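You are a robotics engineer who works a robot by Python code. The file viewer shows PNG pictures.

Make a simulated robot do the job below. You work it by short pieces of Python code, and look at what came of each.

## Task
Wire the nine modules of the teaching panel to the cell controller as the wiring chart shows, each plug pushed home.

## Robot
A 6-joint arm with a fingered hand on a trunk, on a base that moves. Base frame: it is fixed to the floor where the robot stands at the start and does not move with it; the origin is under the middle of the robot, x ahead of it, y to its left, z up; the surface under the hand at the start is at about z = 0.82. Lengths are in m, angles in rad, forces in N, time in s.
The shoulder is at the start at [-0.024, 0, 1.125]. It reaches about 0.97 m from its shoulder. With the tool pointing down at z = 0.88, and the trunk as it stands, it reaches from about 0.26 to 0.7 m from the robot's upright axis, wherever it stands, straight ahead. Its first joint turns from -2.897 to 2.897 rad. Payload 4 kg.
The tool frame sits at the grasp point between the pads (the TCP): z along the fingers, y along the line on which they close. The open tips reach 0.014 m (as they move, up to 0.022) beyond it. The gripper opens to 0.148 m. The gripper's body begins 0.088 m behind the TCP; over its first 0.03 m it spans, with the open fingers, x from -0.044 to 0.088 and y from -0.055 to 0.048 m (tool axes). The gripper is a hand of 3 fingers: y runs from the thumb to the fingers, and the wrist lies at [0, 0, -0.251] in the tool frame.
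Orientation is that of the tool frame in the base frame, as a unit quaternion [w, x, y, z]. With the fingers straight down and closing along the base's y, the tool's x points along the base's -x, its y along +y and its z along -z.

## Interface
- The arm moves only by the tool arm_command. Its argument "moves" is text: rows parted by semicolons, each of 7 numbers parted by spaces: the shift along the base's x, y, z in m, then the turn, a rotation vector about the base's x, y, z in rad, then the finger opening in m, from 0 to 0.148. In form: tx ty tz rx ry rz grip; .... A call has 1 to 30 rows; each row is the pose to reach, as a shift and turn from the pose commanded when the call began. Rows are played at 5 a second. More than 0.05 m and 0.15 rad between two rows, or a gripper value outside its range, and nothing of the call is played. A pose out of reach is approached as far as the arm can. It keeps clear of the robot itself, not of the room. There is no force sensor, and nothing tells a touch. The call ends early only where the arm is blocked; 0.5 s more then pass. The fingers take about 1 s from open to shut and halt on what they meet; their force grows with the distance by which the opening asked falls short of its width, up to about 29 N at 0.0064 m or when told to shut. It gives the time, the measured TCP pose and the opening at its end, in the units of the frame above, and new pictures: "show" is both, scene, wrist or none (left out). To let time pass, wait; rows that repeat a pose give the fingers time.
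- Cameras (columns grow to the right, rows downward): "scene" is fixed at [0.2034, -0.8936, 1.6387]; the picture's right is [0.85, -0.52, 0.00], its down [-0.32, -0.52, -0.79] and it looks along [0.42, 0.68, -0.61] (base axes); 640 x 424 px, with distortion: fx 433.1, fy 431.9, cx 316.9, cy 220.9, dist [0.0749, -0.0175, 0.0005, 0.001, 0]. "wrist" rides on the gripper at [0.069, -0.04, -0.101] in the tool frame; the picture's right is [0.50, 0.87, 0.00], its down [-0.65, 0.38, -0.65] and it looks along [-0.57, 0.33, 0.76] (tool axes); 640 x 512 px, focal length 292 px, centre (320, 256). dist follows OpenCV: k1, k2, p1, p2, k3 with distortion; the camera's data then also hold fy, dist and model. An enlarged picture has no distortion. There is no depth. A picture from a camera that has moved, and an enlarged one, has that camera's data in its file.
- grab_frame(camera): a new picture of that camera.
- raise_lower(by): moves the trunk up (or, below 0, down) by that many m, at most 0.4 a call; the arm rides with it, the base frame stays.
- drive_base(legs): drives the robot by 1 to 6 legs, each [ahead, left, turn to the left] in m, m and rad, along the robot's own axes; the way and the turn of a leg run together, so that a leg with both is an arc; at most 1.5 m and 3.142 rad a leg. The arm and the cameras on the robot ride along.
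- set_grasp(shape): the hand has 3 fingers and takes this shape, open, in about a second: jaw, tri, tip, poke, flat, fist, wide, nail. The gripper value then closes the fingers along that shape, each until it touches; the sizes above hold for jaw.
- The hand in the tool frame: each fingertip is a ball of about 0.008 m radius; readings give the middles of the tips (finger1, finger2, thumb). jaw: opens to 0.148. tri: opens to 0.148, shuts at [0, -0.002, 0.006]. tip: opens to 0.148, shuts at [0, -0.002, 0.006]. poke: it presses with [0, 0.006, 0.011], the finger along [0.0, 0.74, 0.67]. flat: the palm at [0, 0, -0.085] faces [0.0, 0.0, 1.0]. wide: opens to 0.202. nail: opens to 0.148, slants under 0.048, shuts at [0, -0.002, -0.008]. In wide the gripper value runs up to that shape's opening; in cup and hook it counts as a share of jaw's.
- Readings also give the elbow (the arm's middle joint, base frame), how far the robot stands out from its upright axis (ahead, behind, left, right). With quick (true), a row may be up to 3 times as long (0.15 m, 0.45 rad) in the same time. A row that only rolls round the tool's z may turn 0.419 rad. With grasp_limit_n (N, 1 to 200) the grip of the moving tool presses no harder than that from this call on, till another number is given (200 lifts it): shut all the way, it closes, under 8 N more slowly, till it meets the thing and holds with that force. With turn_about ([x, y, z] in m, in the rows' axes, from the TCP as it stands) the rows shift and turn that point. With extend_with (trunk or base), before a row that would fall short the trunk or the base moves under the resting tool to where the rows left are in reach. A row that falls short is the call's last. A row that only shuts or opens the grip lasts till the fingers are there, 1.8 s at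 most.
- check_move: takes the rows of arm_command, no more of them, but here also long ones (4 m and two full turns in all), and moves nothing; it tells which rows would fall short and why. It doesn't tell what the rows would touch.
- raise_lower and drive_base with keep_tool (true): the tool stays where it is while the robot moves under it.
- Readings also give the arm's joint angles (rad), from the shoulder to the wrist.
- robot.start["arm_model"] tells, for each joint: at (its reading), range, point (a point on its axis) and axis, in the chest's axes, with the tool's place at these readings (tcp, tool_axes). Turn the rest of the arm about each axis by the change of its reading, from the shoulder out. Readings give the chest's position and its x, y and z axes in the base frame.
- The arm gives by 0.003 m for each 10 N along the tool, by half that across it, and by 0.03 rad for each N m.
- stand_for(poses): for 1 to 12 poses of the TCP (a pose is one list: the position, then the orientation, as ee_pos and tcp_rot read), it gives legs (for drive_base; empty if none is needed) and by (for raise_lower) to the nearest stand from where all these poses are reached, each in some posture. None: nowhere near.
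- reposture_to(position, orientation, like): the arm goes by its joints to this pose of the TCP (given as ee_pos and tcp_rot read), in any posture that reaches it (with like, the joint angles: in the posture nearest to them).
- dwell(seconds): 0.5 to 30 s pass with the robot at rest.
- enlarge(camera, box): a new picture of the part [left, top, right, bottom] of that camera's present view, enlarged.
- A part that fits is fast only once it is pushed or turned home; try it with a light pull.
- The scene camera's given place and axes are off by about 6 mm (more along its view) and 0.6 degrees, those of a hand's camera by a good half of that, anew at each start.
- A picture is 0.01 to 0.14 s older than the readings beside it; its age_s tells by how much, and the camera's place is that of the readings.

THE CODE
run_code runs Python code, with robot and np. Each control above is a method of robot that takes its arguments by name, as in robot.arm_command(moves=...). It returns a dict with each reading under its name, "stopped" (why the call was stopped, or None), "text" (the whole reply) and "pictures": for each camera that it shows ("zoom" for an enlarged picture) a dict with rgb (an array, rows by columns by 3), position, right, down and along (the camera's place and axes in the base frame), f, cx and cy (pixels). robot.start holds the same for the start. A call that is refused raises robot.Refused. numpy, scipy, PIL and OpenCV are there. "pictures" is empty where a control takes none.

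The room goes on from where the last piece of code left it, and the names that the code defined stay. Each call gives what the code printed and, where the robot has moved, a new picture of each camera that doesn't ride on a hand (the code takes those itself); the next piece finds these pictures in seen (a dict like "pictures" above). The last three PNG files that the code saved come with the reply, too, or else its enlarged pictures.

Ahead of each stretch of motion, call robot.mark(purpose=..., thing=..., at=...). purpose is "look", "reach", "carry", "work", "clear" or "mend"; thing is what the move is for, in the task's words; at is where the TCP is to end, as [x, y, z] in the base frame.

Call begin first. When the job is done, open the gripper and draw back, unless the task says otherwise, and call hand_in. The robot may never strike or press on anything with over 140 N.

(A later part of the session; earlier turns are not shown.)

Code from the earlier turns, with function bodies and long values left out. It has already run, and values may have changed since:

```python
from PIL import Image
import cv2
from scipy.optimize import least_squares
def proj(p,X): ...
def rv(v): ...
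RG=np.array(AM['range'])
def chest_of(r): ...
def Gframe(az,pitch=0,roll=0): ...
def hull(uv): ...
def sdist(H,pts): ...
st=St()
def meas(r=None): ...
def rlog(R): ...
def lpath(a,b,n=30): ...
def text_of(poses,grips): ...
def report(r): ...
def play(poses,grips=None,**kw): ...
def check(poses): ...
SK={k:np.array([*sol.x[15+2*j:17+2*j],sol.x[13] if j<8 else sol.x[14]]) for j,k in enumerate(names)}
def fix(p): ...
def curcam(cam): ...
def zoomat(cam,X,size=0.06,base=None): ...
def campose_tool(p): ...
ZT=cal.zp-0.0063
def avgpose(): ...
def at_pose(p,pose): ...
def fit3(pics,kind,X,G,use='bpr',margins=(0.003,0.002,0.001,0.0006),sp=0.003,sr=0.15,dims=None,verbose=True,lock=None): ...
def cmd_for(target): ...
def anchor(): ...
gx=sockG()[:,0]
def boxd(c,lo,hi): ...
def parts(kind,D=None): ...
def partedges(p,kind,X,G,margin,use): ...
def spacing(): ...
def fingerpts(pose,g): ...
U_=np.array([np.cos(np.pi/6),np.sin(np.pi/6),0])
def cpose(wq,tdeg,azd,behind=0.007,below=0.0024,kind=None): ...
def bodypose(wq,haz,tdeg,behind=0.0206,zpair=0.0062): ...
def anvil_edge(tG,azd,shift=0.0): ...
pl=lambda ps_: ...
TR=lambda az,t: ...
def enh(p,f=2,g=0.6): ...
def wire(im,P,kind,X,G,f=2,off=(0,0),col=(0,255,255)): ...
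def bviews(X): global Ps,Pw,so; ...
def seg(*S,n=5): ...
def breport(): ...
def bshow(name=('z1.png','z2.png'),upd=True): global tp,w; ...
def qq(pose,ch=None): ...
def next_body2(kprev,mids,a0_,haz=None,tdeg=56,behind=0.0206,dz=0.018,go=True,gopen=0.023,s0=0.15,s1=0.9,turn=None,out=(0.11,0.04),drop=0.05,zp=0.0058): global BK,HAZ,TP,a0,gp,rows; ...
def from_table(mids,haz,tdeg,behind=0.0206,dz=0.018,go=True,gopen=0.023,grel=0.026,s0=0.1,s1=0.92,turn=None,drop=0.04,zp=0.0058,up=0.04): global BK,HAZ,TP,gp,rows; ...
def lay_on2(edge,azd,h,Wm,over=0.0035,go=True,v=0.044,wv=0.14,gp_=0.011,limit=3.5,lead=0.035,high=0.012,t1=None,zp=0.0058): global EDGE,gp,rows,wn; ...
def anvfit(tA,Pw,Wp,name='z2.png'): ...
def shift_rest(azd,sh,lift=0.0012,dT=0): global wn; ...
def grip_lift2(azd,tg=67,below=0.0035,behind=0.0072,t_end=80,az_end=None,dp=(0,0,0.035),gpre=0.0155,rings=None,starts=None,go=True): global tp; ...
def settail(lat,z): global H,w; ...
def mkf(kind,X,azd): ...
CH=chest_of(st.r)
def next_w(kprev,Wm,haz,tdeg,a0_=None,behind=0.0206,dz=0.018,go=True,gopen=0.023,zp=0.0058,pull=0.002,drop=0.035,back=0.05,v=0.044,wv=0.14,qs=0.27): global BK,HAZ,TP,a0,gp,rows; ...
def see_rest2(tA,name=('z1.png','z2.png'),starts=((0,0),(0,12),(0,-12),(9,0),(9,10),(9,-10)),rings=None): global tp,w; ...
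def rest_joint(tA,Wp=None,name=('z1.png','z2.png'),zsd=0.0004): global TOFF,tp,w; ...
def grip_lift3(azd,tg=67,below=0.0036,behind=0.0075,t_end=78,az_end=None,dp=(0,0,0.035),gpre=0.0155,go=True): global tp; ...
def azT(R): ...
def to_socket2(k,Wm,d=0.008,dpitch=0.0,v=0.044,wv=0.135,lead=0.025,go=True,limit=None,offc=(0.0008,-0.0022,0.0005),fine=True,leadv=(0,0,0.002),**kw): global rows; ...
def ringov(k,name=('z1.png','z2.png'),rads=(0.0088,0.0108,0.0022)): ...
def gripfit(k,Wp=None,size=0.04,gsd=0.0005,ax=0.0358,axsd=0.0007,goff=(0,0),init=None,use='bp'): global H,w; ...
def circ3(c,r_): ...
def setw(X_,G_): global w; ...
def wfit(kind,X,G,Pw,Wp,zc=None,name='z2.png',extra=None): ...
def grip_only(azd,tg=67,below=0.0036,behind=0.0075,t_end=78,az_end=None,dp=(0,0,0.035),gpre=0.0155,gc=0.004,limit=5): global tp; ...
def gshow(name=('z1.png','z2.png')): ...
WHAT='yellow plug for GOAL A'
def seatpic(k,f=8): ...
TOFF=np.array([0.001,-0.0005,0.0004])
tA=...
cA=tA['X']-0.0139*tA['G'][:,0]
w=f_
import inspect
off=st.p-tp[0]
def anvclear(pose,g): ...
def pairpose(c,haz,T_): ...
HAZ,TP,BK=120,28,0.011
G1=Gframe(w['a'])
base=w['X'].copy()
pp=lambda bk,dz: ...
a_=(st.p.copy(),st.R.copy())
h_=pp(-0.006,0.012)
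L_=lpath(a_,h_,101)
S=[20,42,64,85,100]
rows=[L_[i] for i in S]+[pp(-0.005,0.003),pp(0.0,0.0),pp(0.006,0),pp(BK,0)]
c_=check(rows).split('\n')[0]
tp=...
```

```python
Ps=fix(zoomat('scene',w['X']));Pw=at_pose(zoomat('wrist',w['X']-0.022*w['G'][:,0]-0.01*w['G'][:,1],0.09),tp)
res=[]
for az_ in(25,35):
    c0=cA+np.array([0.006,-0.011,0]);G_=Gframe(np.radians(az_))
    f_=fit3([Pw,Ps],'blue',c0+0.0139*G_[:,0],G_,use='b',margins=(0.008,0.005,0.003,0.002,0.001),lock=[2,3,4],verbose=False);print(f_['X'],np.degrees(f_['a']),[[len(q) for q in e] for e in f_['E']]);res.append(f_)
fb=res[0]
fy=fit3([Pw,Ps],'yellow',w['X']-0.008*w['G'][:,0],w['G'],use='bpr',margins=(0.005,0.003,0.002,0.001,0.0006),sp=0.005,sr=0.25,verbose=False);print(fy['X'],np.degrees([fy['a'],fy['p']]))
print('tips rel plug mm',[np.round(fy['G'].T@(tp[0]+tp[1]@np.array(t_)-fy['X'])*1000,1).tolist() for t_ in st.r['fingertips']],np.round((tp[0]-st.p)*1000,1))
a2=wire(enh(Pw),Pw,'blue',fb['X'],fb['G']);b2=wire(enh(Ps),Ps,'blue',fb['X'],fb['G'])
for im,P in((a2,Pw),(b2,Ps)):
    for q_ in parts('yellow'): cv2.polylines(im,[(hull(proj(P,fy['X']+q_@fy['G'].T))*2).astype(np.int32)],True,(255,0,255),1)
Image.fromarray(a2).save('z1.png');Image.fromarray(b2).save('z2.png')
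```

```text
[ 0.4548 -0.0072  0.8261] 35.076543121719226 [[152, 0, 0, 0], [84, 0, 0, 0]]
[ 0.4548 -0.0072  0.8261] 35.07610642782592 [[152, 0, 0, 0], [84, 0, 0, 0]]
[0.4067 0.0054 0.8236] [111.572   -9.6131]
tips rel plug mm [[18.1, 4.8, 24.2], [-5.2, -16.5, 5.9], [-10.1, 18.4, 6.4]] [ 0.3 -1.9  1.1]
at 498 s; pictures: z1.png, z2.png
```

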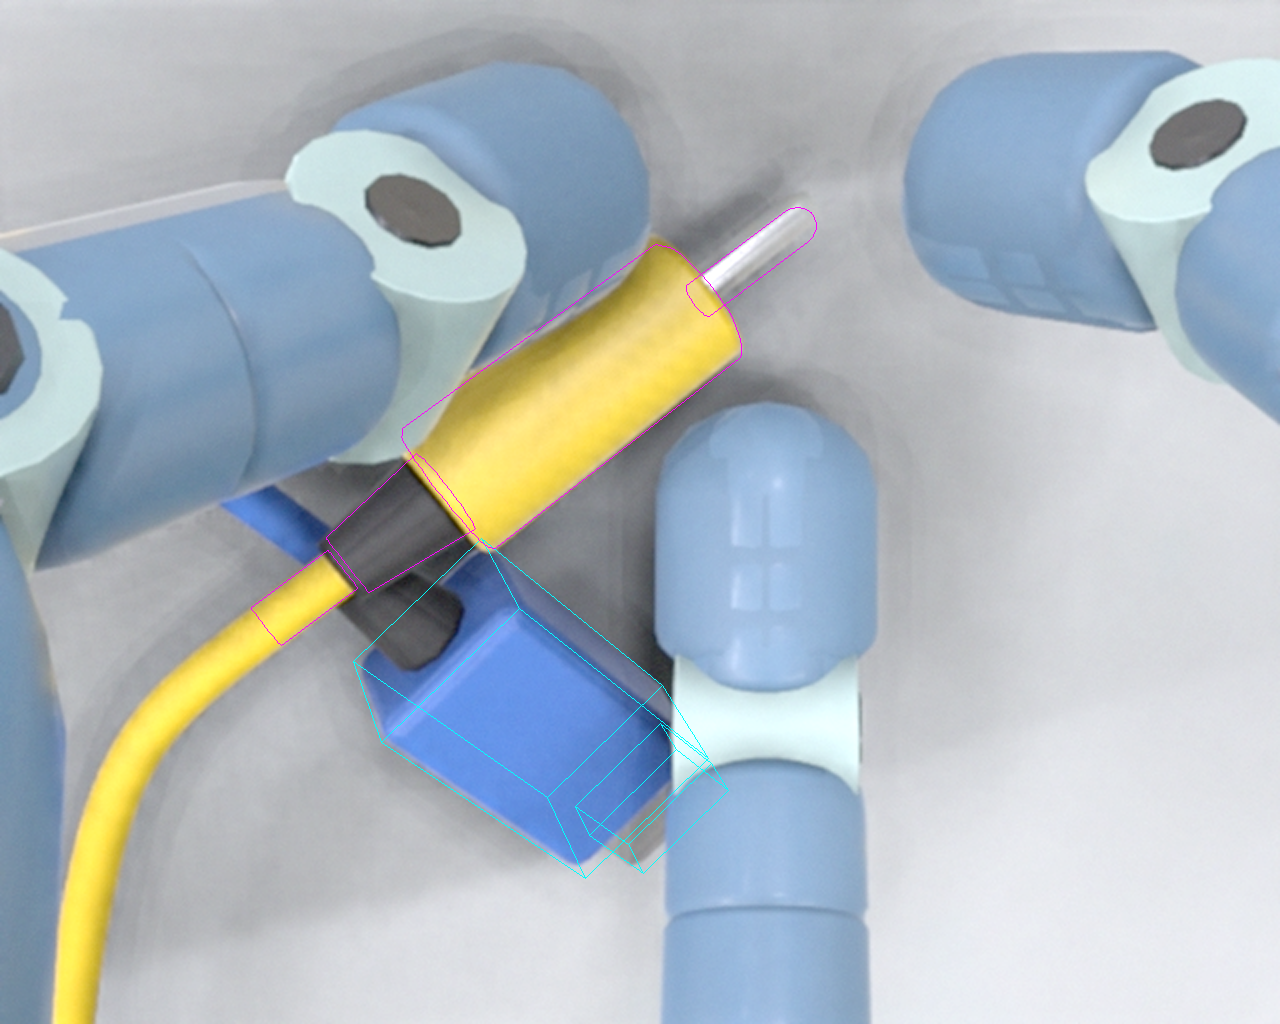

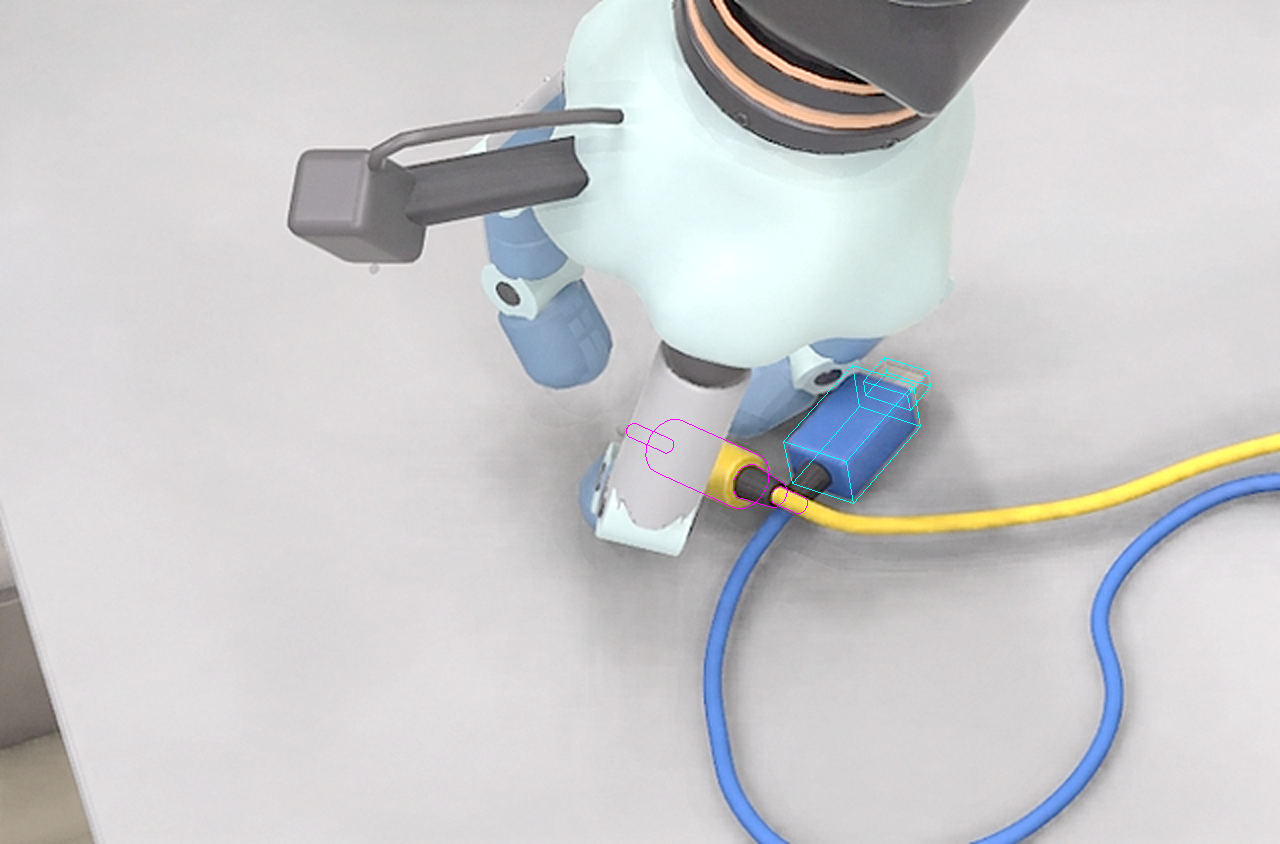

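```python
def joint2(Xb,ab,Xy,ay,py,kind='yellow',name=('z1.png','z2.png')):
    global tp,TOFF,tA,cA,w
    pose=avgpose();p=zoomat('wrist',Xy-0.022*Gframe(ay)[:,0]-0.01*Gframe(ay)[:,1],0.09);Ps=fix(zoomat('scene',Xy))
    x=np.r_[Xb[:2],ab,Xy[:2],ay,py,TOFF]
    def get(x): return (np.r_[x[:2],ZT+0.0065],Gframe(x[2])),(np.r_[x[3:5],ZT+0.0064*np.cos(x[6])],Gframe(x[5],x[6])),at_pose(p,(pose[0]+x[7:],pose[1]))
    for mg in(0.004,0.003,0.002,0.0015,0.001,0.0006):
        b,y,Pw=get(x);E=[[partedges(P,kd,o[0],o[1],mg,u) for P in(Pw,Ps)] for kd,o,u in(('blue',b,'b'),(kind,y,'bpr'))]
        def f(x):
            b,y,Pw=get(x);r=[]
            for kd,o,e2 in(('blue',b,E[0]),(kind,y,E[1])):
                for P,e_ in zip((Pw,Ps),e2):
                    sc=P['f']/((o[0]-P['position'])@P['along'])
                    r+=[sdist(hull(proj(P,o[0]+q_@o[1].T)),ee)/sc*1000 for q_,ee in zip(parts(kd),e_) if len(ee)]
            return np.concatenate(r+[x[7:]/[0.003,0.003,0.002]*0.3])
        x=least_squares(f,x,loss='cauchy',f_scale=max(0.15,mg*300),x_scale=[0.001,0.001,0.04,0.001,0.001,0.04,0.04,0.001,0.001,0.001],max_nfev=30).x
    b,y,Pw=get(x);TOFF=x[7:].copy();tp=(pose[0]+TOFF,pose[1]);tA=dict(X=b[0],G=b[1],a=x[2],kind='blue');cA=b[0]-0.0139*b[1][:,0];setw(*y)
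    print('blue',b[0],np.degrees(x[2]),'plug',y[0],np.degrees(x[5:7]),'TOFF',np.round(TOFF*1000,1),'true-cmd',np.round((tp[0]-st.p)*1000,1))
    print('tips rel plug mm',[np.round(w['G'].T@(tp[0]+tp[1]@np.array(t_)-w['X'])*1000,1).tolist() for t_ in st.r['fingertips']])
    for im,P,n_ in zip((enh(Pw),enh(Ps)),(Pw,Ps),name):
        im=wire(im,P,'blue',*b)
        for q_ in parts(kind): cv2.polylines(im,[(hull(proj(P,y[0]+q_@y[1].T))*2).astype(np.int32)],True,(255,0,255),1)
        Image.fromarray(im).save(n_)
joint2(fb['X'],fb['a'],fy['X']+[-0.001,-0.002,0],fy['a'],fy['p'])
```

```text
blue [ 0.4544 -0.0087  0.8274] 35.0875041055426 plug [0.4049 0.0035 0.8272] [113.4914  -6.3192] TOFF [ 0.2 -2.   2.3] true-cmd [-0.5 -3.4  3. ]
tips rel plug mm [[19.8, 3.5, 21.3], [-5.2, -17.3, 4.7], [-9.0, 17.7, 4.9]]
at 498 s; pictures: z1.png, z2.png
```

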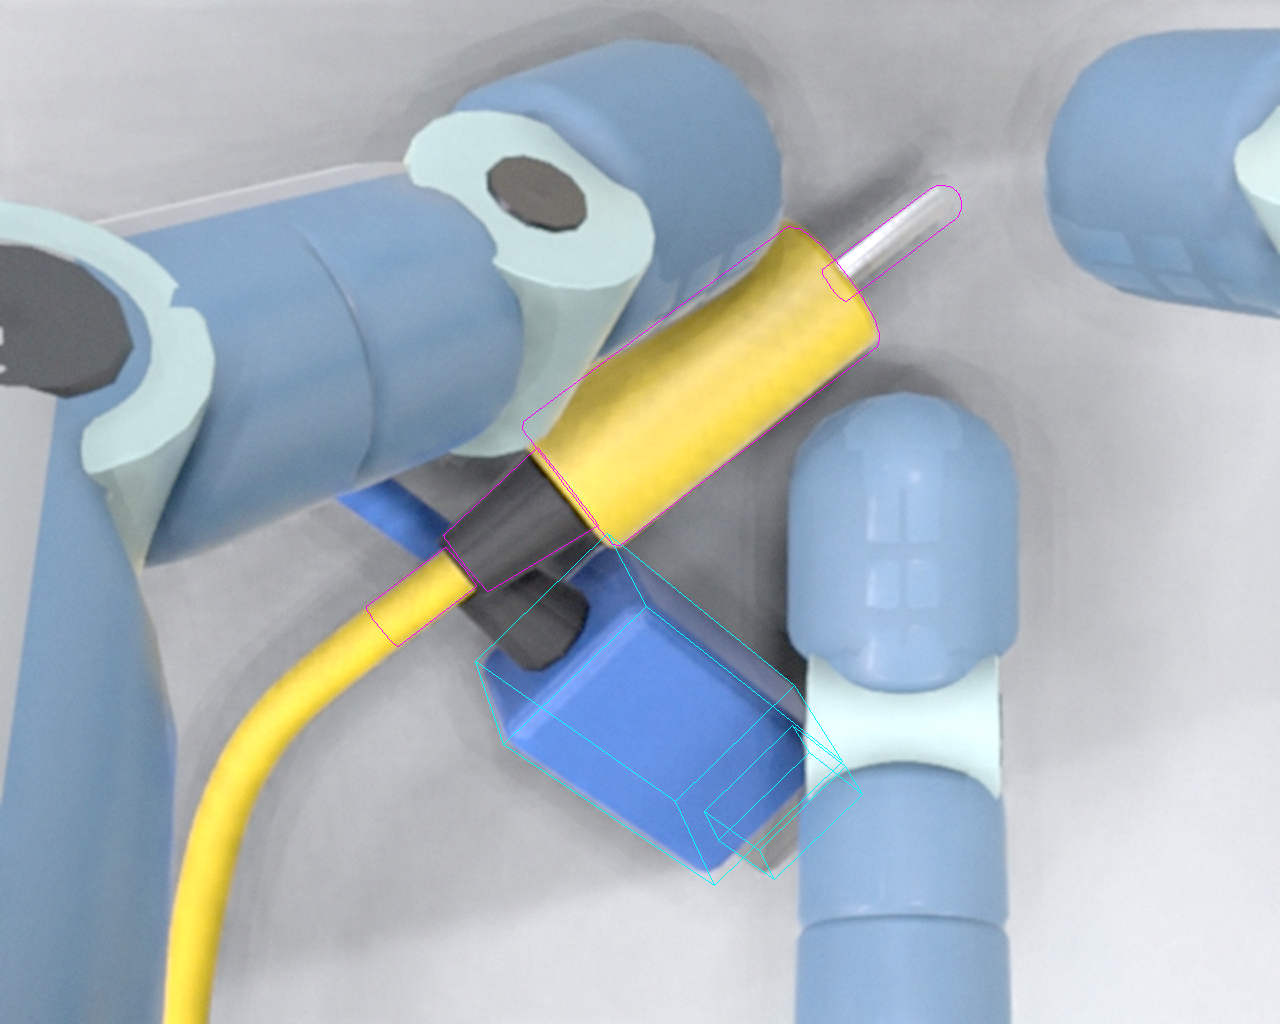

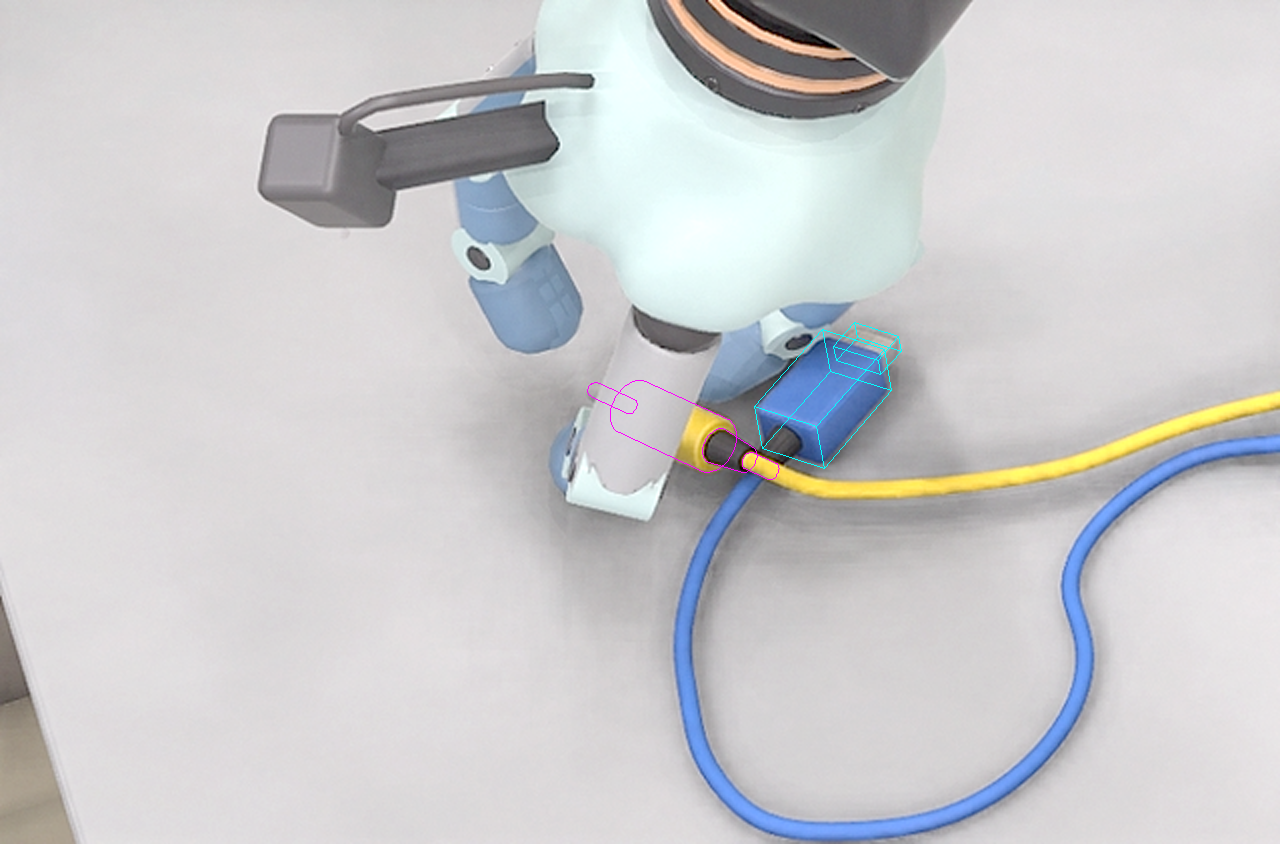

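```python
anchor();G1=Gframe(w['a']);u_=np.array([0,0,1.]);R0=st.R.copy();pa=st.p.copy()
p0=pa-0.0035*G1[:,0]-0.0043*u_
pairc=tp[0]+(p0-pa)+tp[1]@(-0.0082*U_+[0,0,0.005]);bk=-(pairc-w['X'])@G1[:,0];print('bk',bk,(pairc-w['X'])@w['G'])
AZR=121;G2=Gframe(np.radians(AZR));tA2=dict(tA);tA2['X']=tA['X']-0.002*G1[:,0]
e=anvil_edge(tA2,AZR);Xf=e+(0.028-0.005)*G2[:,0];Xf[2]=ZT+0.0194;wn=dict(X=Xf,G=G2,a=np.radians(AZR))
c1=Xf-(bk-0.001)*G2[:,0];d_=c1-pairc;d_[2]=0.0124;Rr=rv([0,0,np.radians(3)]);R1=Rr@R0
print(d_)
p1=p0+d_
rows=[(p0+0.008*u_+0.001*G1[:,0],R0),(p0+0.02*u_+d_*[0.25,0.25,0],R0),(p0+0.023*u_+d_*[0.75,0.75,0],R1),(p1+0.005*u_,R1),(p1,R1)]
c_=check([(p0,R0)]+rows).split('\n')[0];print(c_)
if 'every row' in c_:
    robot.mark(purpose='mend',thing=WHAT+': pinch it again',at=[float(x) for x in p0])
    play([(pa+(p0-pa)*0.5,R0),(p0,R0),(p0,R0),(p0,R0)],[0.0215,0.011,0.011,0.011],grasp_limit_n=3.5);print(st.r['fingertips'],'spacing %.1f'%spacing())
    if 23<spacing()<33:
        robot.mark(purpose='carry',thing=WHAT+': rest it with its tail free to regrip',at=[float(x) for x in p1])
        play(rows,[0.011]*len(rows));print(st.r['fingertips'],'spacing %.1f'%spacing())
        see_rest2(tA)
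```

```text
bk 0.008064904240463756 [-0.0083  0.0005  0.0017]
supported length 16.4 mm
[ 0.0321 -0.0078  0.0124]
would fall short: row 4 (row 4: joint 4 at its end (1 is at the shoulder); short by 0.008 m and 0.035 rad; another posture of the arm reaches the last pose; with extend_with the robot looks for a place from which the rows are in reach)
at 498 s; pictures: scene
```

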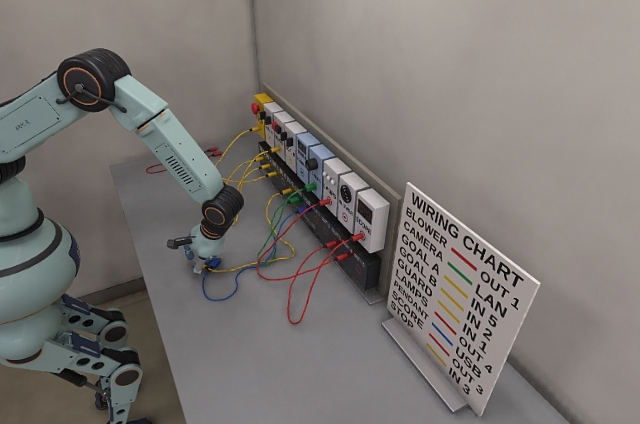

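```python
print(np.degrees(RG).round(0))
for az_ in(95,105,112,118):
    e=anvil_edge(tA2,az_);G2=Gframe(np.radians(az_));Xf=e+(0.028-0.005)*G2[:,0];Xf[2]=ZT+0.0194;wq=dict(X=Xf,G=G2,a=np.radians(az_))
    pr=pairpose(Xf-0.008*G2[:,0]+[0,0,0.001],az_,28)
    for T_ in(55,60,66):
        ps=cpose(wq,T_,az_,below=0.0036,behind=0.0075);L_=lpath(pr,ps,8)
        print(az_,T_,qq(ps),check(L_).split('\n')[0][:110])
```

```text
[[-164.  164.]
 [ -84.  118.]
 [   0.    0.]
 [   2.  147.]
 [-164.  164.]
 [-115.  115.]
 [-172.  172.]]
supported length 19.0 mm
95 55 [([49, 69, 59, 33, 97, -97], 17), ([49, 69, 59, -147, -97, 83], 17)] every row is in reach
95 60 [([49, 73, 53, 35, 104, -96], 11), ([49, 73, 53, -145, -104, 84], 11)] every row is in reach
95 66 [([50, 78, 45, 38, 111, -94], 3), ([50, 78, 45, -142, -111, 86], 3)] every row is in reach
supported length 17.4 mm
105 55 [([46, 72, 51, 28, 104, -100], 11), ([46, 72, 51, -152, -104, 80], 11)] every row is in reach
105 60 [([46, 77, 43, 30, 111, -98], 4), ([46, 77, 43, -150, -111, 82], 4)] every row is in reach
105 66 [([47, 85, 31, 33, 120, -95], -5), ([47, 85, 31, -147, -120, 85], -5)] would fall short: row 8 (row 8: joint 5 at its end (1 is at the shoulder); short by 0.003 m and 0.052 rad; no 
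supported length 16.8 mm
112 55 [([44, 74, 45, 24, 108, -102], 7), ([44, 74, 45, -156, -108, 78], 7)] every row is in reach
112 60 [([44, 81, 35, 26, 116, -100], -1), ([44, 81, 35, -154, -116, 80], -1)] every row is in reach
112 66 [] would fall short: row 8 (row 8: joint 5 at its end (1 is at the shoulder); short by 0.006 m and 0.105 rad; no 
supported length 16.6 mm
118 55 [([42, 77, 40, 21, 111, -104], 3), ([42, 77, 40, -159, -111, 76], 3)] every row is in reach
118 60 [([42, 84, 26, 23, 122, -102], -6), ([42, 84, 26, -157, -122, 78], -6)] would fall short: row 8 (row 8: joint 5 at its end (1 is at the shoulder); short by 0.003 m and 0.035 rad; no 
118 66 [] would fall short: row 8 (row 8: joint 5 at its end (1 is at the shoulder); short by 0.009 m and 0.122 rad; no
at 498 s; pictures: scene
```

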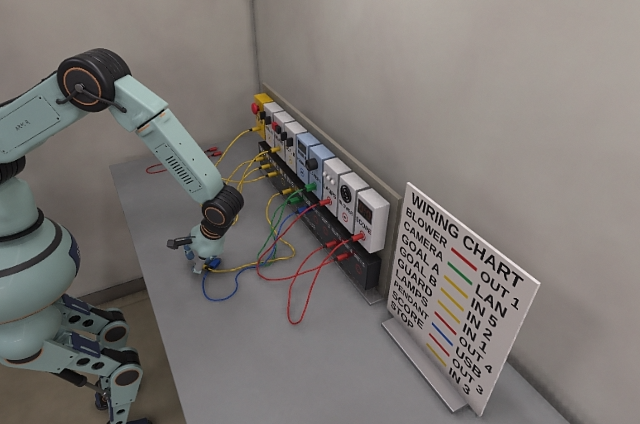

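```python
print(st.r['text'][-900:]);print(CH)
def rest_pose(az_,T_=67):
    e=anvil_edge(tA,az_);G2=Gframe(np.radians(az_));Xf=e+(0.028-0.005)*G2[:,0];Xf[2]=ZT+0.0194;wq=dict(X=Xf,G=G2,a=np.radians(az_));return cpose(wq,T_,az_,below=0.0036,behind=0.0075)
PS={'now':(st.p,st.R),'r125':rest_pose(125),'r115':rest_pose(115),'r-55':rest_pose(-55),
    'GOALA':(SK['GOALA']-0.05*gx,TR(np.radians(-4),np.radians(78))),'GOALB':(SK['GOALB']-0.05*gx,TR(np.radians(-4),np.radians(78))),'BLOWER':(SK['BLOWER']-0.05*gx,TR(np.radians(-4),np.radians(78))),'OUT1':(SK['OUT1']-0.05*gx,TR(np.radians(-4),np.radians(78))),
    'Y3R':(np.array([0.555,0.355,0.835]),TR(np.radians(48),np.radians(45))),'R3a':(np.array([0.675,0.55,0.835]),TR(0,np.radians(45)))}
for dy in(0,-0.15,-0.2,-0.25,-0.3):
    ch=(CH[0]+np.array([0.074*dy,dy,0]),CH[1]);print(dy)
    for n_,ps in PS.items(): print('   ',n_,[x for x in qq(ps,ch) if x[0][4]<0])
```

```text
time: 498.0
ee_pos: [0.4032, 0.0039, 0.8394]
tcp_rot: [-0.171, 0.25, 0.937, 0.171]
finger_gap: 0.0265
shape: jaw
fingertips: [[0.0182, 0.0106, 0.0069], [-0.0182, 0.0098, 0.0055], [-0.0001, -0.0204, 0.0051]]
joint angles: [0.689, 0.801, 0.0, 1.646, -2.864, -1.077, 1.194]
elbow: [0.3028, 0.0604, 1.3279]
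joints allow a turn about the tool's z of: [1.745, -4.189]
trunk travel left (down, up): [-0.275, 0.042]
robot x, y, heading: [0.0745, 0.2477, -0.003]
stands out: [0.453, 0.278, 0.351, 0.413]
chest position: [0.0158, 0.2489, 1.1302]
chest axes: [[0.9912, 0.0, -0.1325], [0.0, 1.0, -0.0001], [0.1325, 0.0001, 0.9912]]
(array([0.0146, 0.25  , 1.1293]), array([[ 0.9914,  0.0001,  0.131 ],
       [-0.0001,  1.    ,  0.0002],
       [-0.131 , -0.0002,  0.9914]]))
supported length 16.4 mm
supported length 16.6 mm
supported length 16.4 mm
0
    now [([39, 46, 94, -164, -62, 69], 0)]
    r125 []
    r115 []
    r-55 [([12, 53, 140, 39, -81, 75], 6)]
    GOALA [([-3, 35, 121, 8, -61, 57], 26)]
    GOALB [([18, 36, 119, -16, -61, 68], 28)]
    BLOWER [([49, 52, 83, -58, -56, 98], 58)]
    OUT1 [([36, 56, 100, -35, -65, 74], 47)]
    Y3R [([4, 40, 123, -60, -41, 71], 23)]
    R3a [([-33, 52, 92, 68, -28, 16], 55)]
-0.15
    now [([24, 39, 110, -155, -51, 75], 8)]
    r125 [([29, 72, 57, -153, -109, 76], 6)]
    r115 [([33, 69, 65, -148, -103, 78], 11)]
    r-55 [([-18, 52, 137, 68, -75, 76], 9)]
    GOALA [([-21, 38, 112, 30, -59, 46], 34)]
    GOALB [([-2, 35, 121, 7, -61, 58], 26)]
    BLOWER [([37, 42, 105, -39, -59, 81], 41)]
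    OUT1 [([19, 52, 112, -16, -70, 65], 34)]
    Y3R [([-17, 42, 118, -39, -33, 69], 28)]
    R3a [([-43, 65, 62, 105, -34, -18], 53)]
-0.2
    now [([18, 37, 113, -152, -48, 78], 12)]
    r125 [([25, 69, 65, -151, -104, 77], 11)]
    r115 [([29, 66, 72, -145, -98, 78], 17)]
    r-55 [([-26, 52, 134, 77, -73, 72], 13)]
    GOALA [([-27, 40, 107, 37, -58, 42], 39)]
    GOALB [([-9, 35, 119, 14, -61, 54], 27)]
    BLOWER [([32, 39, 111, -32, -59, 76], 36)]
    OUT1 [([13, 52, 114, -9, -72, 63], 32)]
    Y3R [([-23, 43, 114, -33, -30, 68], 32)]
    R3a [([-46, 73, 45, 116, -40, -30], 43)]
-0.25
    now [([12, 36, 115, -148, -46, 80], 15)]
    r125 [([21, 66, 70, -147, -99, 78], 15)]
    r115 [([24, 63, 78, -141, -94, 78], 21)]
    r-55 [([-33, 52, 129, 86, -72, 68], 17)]
    GOALA [([-32, 43, 101, 43, -57, 37], 45)]
    GOALB [([-15, 36, 117, 22, -60, 51], 30)]
    BLOWER [([26, 37, 115, -25, -60, 72], 31)]
    OUT1 [([6, 51, 115, -2, -72, 61], 31)]
    Y3R [([-28, 45, 109, -27, -26, 68], 38)]
    R3a []
-0.3
    now [([6, 36, 116, -145, -44, 84], 18)]
    r125 [([17, 64, 74, -144, -96, 79], 19)]
    r115 [([20, 62, 82, -138, -90, 79], 25)]
    r-55 [([-39, 53, 123, 93, -72, 62], 23)]
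    GOALA [([-36, 46, 94, 50, -57, 31], 52)]
    GOALB [([-21, 38, 113, 29, -59, 47], 34)]
    BLOWER [([20, 36, 118, -18, -61, 68], 28)]
    OUT1 [([0, 51, 115, 4, -72, 59], 31)]
    Y3R [([-33, 48, 103, -22, -22, 67], 44)]
    R3a []
at 498 s; pictures: none, as the robot has not moved
```

```python
robot.mark(purpose='mend',thing=WHAT+': stand where the wrist can follow the cable',at=[float(x) for x in st.p])
pm0=meas()
r=robot.drive_base(legs=[[-0.012,-0.17,0]],keep_tool=True);print(r['text']);st.r=r
print(np.round((meas(r)[0]-pm0[0])*1000,1),np.degrees(rlog(meas(r)[1]@pm0[1].T)))
print(robot.check_move(moves='0 0 0 0 0 0 0.026')['text'])
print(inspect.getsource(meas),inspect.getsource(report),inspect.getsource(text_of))
```

```text
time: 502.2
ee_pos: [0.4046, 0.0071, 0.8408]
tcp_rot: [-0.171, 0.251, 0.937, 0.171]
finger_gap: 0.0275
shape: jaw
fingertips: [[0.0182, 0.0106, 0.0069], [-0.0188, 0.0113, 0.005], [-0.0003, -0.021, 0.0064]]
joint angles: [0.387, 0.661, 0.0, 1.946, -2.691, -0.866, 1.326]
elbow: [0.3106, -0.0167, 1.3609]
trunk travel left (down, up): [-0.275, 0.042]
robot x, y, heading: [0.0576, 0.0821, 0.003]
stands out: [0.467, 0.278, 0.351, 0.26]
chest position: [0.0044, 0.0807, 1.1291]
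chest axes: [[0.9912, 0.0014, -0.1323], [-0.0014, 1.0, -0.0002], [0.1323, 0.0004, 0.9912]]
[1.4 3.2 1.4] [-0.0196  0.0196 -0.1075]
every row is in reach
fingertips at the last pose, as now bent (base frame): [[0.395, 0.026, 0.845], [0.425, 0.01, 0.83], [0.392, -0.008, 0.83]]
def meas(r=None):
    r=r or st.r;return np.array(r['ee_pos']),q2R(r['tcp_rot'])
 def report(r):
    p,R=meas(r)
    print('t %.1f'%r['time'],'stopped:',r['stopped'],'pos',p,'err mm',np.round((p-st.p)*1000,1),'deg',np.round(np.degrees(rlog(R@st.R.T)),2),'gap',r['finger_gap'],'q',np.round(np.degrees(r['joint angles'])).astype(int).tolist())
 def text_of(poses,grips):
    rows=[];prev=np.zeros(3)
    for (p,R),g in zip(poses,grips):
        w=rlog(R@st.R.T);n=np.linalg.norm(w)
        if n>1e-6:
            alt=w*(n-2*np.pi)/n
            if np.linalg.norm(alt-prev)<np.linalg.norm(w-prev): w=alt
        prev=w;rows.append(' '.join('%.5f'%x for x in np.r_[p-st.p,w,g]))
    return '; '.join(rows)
at 502 s; pictures: scene
```

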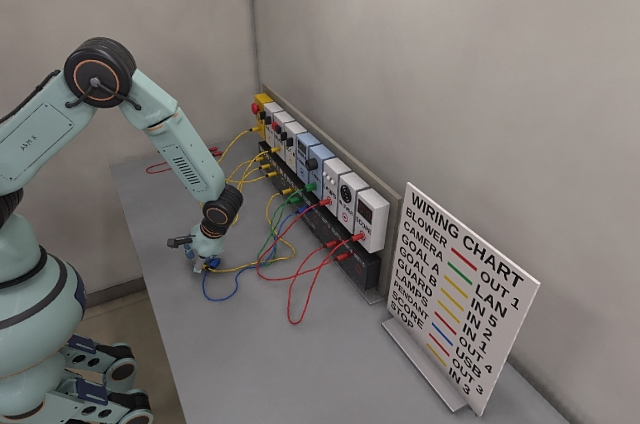

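```python
import re,json
def cmdtips():
    out=[]
    for d_ in np.linspace(0,0.001,6)[:-1]:
        t_=robot.check_move(moves='%.5f %.5f %.5f 0 0 0 %.4f'%(d_,d_,d_,st.g))['text'];out.append(np.array(json.loads(t_[t_.index('[['):t_.index(']]')+2]))-d_)
    return np.mean(out,0)
ct=cmdtips();est=np.mean(ct-np.array(st.r['fingertips'])@st.R.T,0);print(est,st.p,meas()[0],campose_tool(curcam('wrist'))[0],np.round((est-st.p)*1000,1))
print(chest_of(st.r));CH=chest_of(st.r)
joint2(tA['X'],tA['a'],w['X'],w['a'],w['p'])
```

```text
[0.4049 0.0067 0.8404] [0.4044 0.0067 0.8395] [0.4046 0.0071 0.8408] [0.4046 0.007  0.8411] [ 0.6 -0.1  1. ]
(array([0.0044, 0.0807, 1.1291]), array([[ 0.9912, -0.0014,  0.1323],
       [ 0.0014,  1.    ,  0.0004],
       [-0.1323, -0.0002,  0.9912]]))
blue [ 0.4543 -0.0084  0.8274] 35.72240246389686 plug [0.405  0.0034 0.8272] [114.2572  -6.1056] TOFF [ 0.1 -1.3  2.9] true-cmd [ 0.2 -1.1  3.8]
tips rel plug mm [[21.8, 1.6, 22.3], [-3.5, -20.3, 6.4], [-6.6, 16.7, 4.7]]
at 502 s; pictures: scene, z1.png, z2.png
```

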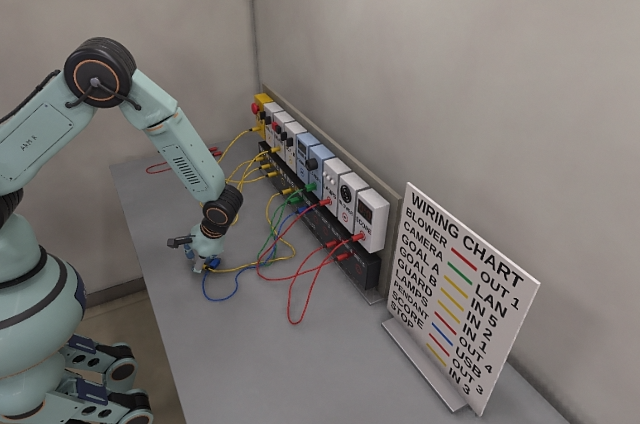

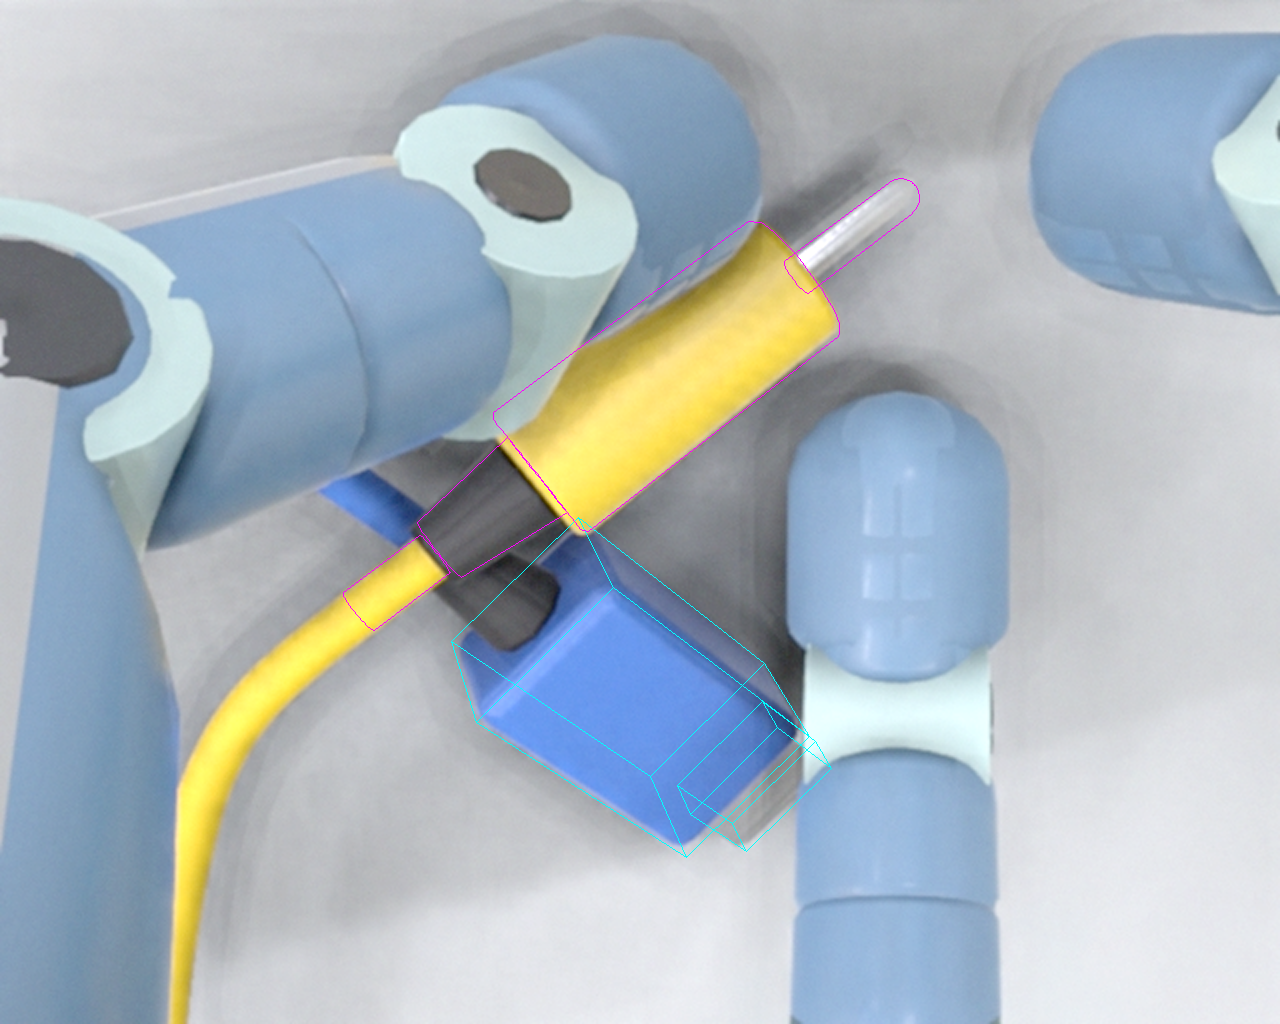

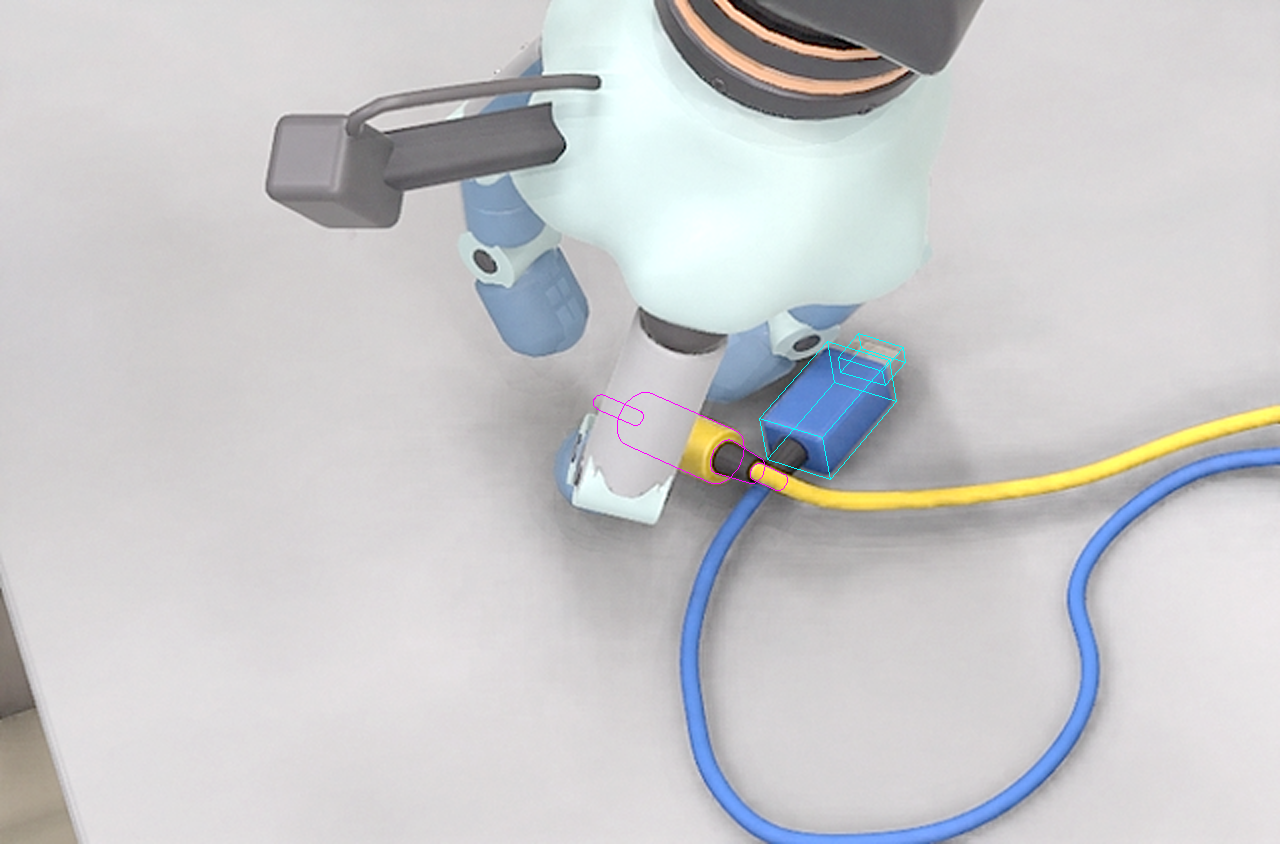

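```python
st.p=st.p+np.array([0.0003,0,0.0006])
anchor();G1=Gframe(w['a']);u_=np.array([0,0,1.]);R0=st.R.copy();pa=st.p.copy()
p0=pa-0.0058*G1[:,0]+0.0012*G1[:,1]-0.0048*u_
pairc=tp[0]+(p0-pa)+tp[1]@(-0.0082*U_+[0,0,0.005]);bk=-(pairc-w['X'])@G1[:,0];print('bk',bk,(pairc-w['X'])@w['G'])
AZR=124;G2=Gframe(np.radians(AZR));tA2=dict(tA);tA2['X']=tA['X']-0.003*G1[:,0]
e=anvil_edge(tA2,AZR);Xf=e+(0.028-0.005)*G2[:,0];Xf[2]=ZT+0.0194;wn=dict(X=Xf,G=G2,a=np.radians(AZR))
c1=Xf-(bk-0.001)*G2[:,0];d_=c1-pairc;d_[2]=0.0124;Rr=rv([0,0,np.radians(7)]);R1=Rr@R0
print(d_)
p1=p0+d_
rows=[(p0+0.008*u_+0.001*G1[:,0],R0),(p0+0.02*u_+d_*[0.25,0.25,0],R0),(p0+0.023*u_+d_*[0.75,0.75,0],rv([0,0,0.07])@R0),(p1+0.005*u_,R1),(p1,R1)]
c_=check([(p0,R0)]+rows).split('\n')[0];print(c_)
if 'every row' in c_:
    robot.mark(purpose='mend',thing=WHAT+': pinch it again',at=[float(x) for x in p0])
    play([(pa+(p0-pa)*0.7,R0),(p0,R0),(p0,R0),(p0,R0)],[0.0215,0.011,0.011,0.011],grasp_limit_n=3.5);print(st.r['fingertips'],'spacing %.1f'%spacing())
    if 23<spacing()<33:
        robot.mark(purpose='carry',thing=WHAT+': rest it with its tail free to regrip',at=[float(x) for x in p1])
        play(rows,[0.011]*len(rows));print(st.r['fingertips'],'spacing %.1f'%spacing())
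        see_rest2(tA)
```

```text
bk 0.008410942534840765 [-0.0087  0.0002  0.0021]
supported length 16.4 mm
[ 0.0317 -0.0088  0.0124]
every row is in reach
t 503.5 stopped: None pos [ 0.406  -0.0007  0.8368] err mm [ 0.  -1.7  1.5] deg [-0.11  0.1   0.11] gap 0.0208 q [23, 39, 0, 111, -155, -50, 76]
[[0.0125, 0.0075, 0.004], [-0.0127, 0.0088, 0.0047], [-0.0007, -0.0154, 0.004]] spacing 27.0
t 505.0 stopped: None pos [ 0.438  -0.008   0.8497] err mm [ 0.3 -0.2  2. ] deg [-0.26  0.08  0.18] gap 0.018 q [21, 40, 0, 102, -160, -57, 76]
[[0.0109, 0.0065, 0.0049], [-0.0119, 0.0077, 0.005], [0.0005, -0.0126, 0.004]] spacing 23.8
scores [99, 99, 98, 98, 98, 95] front [ 0.4404 -0.0049  0.8382] az 119.7 pitch -7.1 true-cmd [ 0.4 -1.2  4.7]
tips rel plug mm [[8.9, 5.7, 16.9], [-4.9, -8.9, 6.1], [-8.1, 14.7, 6.8]]
front/shoulder rel anvil centre [array([ 4.7, 11. , 10.9]), array([  1.8, -16.6,  14.3])]
at 505 s; pictures: scene, z1.png, z2.png
```

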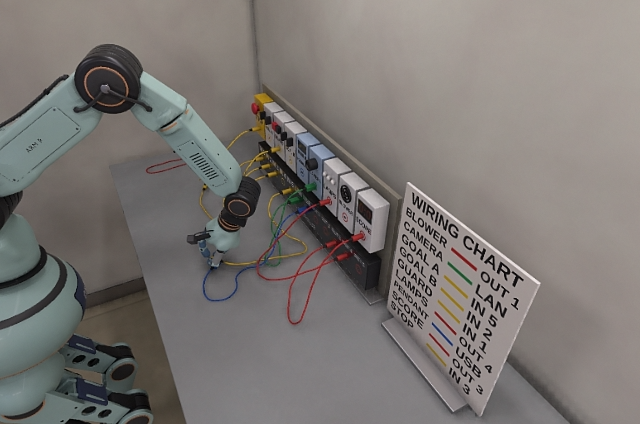

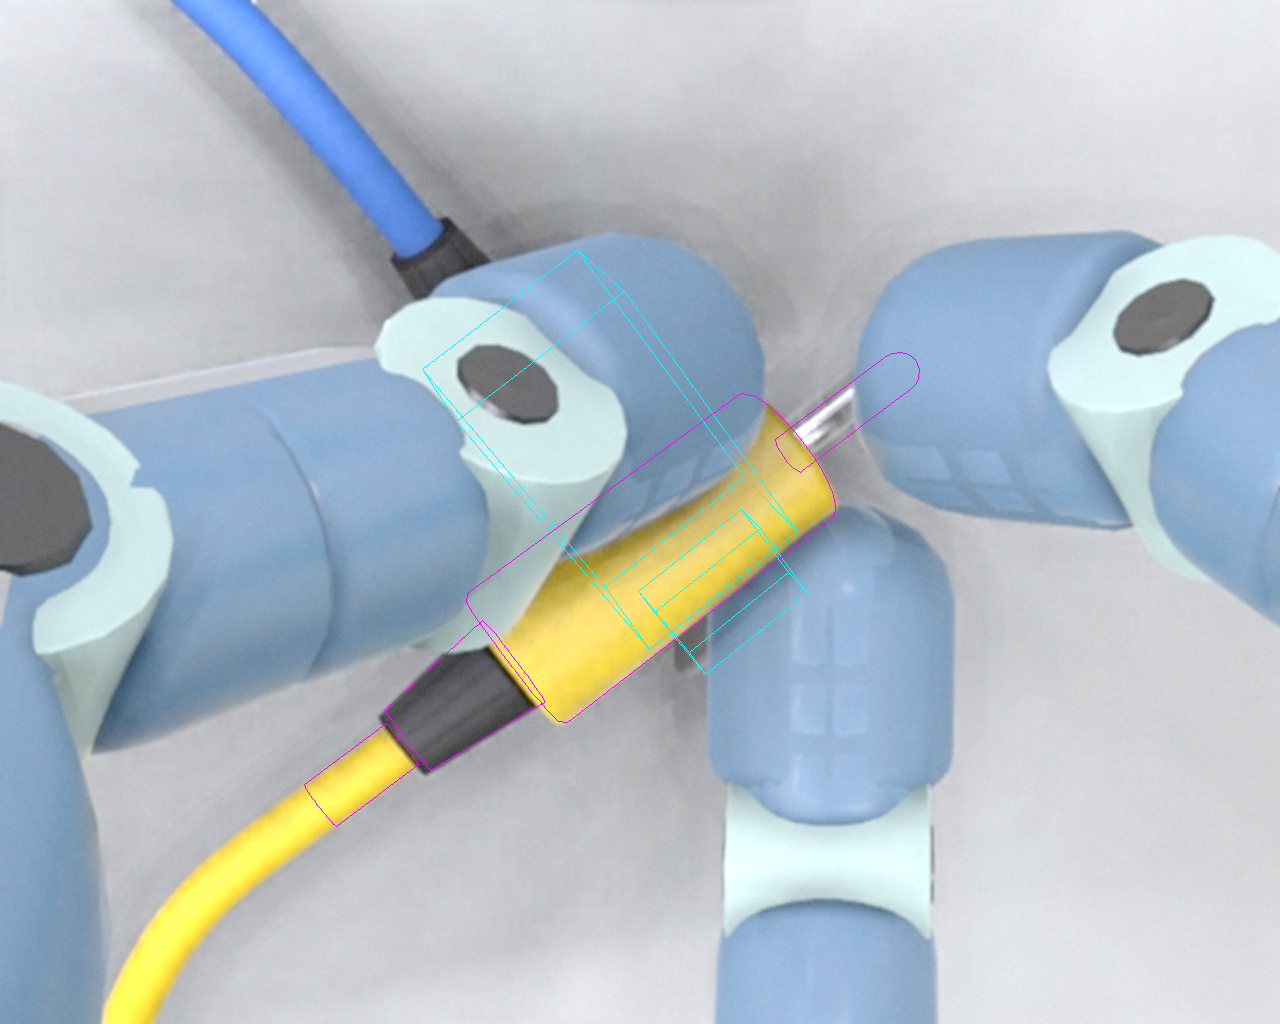

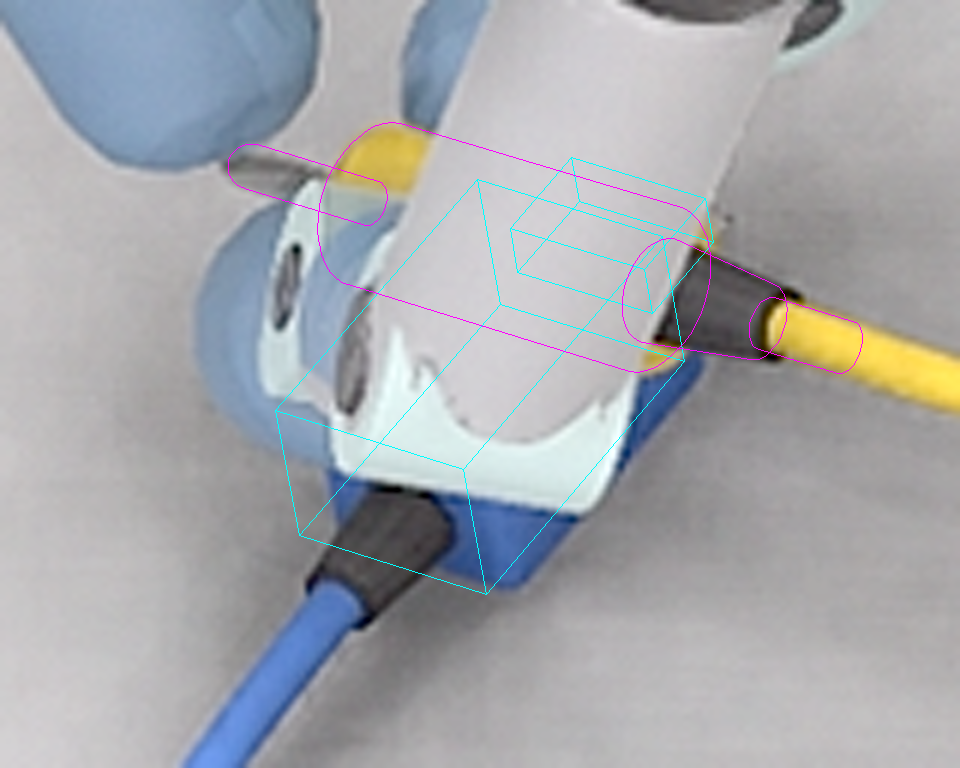

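```python
Ps=fix(zoomat('scene',wn['X']))
fa=fit3([Ps],'blue',tA['X']-0.002*tA['G'][:,1]+0.001*tA['G'][:,0],tA['G'],use='br',margins=(0.002,0.0012,0.0008),lock=[2,3,4],verbose=False);print((fa['X']-tA['X'])@tA['G']*1000,np.degrees(fa['a']),[len(e) for e in fa['E'][0]])
tA=dict(X=np.r_[fa['X'][:2],ZT+0.0065],G=Gframe(fa['a']),a=fa['a'],kind='blue');cA=tA['X']-0.0139*tA['G'][:,0]
rest_joint(tA)
```

```text
[ 0.0858 -2.5786 -0.    ] 36.43580152902877 [42, 0, 15, 0]
front [ 0.4402 -0.0055  0.8389] az 122.7 pitch -3.9 true-cmd [ 2.3 -0.3  2. ] TOFF [ 2.  -0.4  0.2] [[55, 11, 43, 0], [18, 15, 17, 0]]
tips rel plug mm [[10.5, 2.6, 13.1], [-4.7, -11.2, 3.1], [-6.6, 12.5, 3.9]]
front/shoulder rel anvil centre [array([ 4.3, 13.3, 11.6]), array([  2.4, -14.6,  13.5])]
at 505 s; pictures: z1.png, z2.png
```

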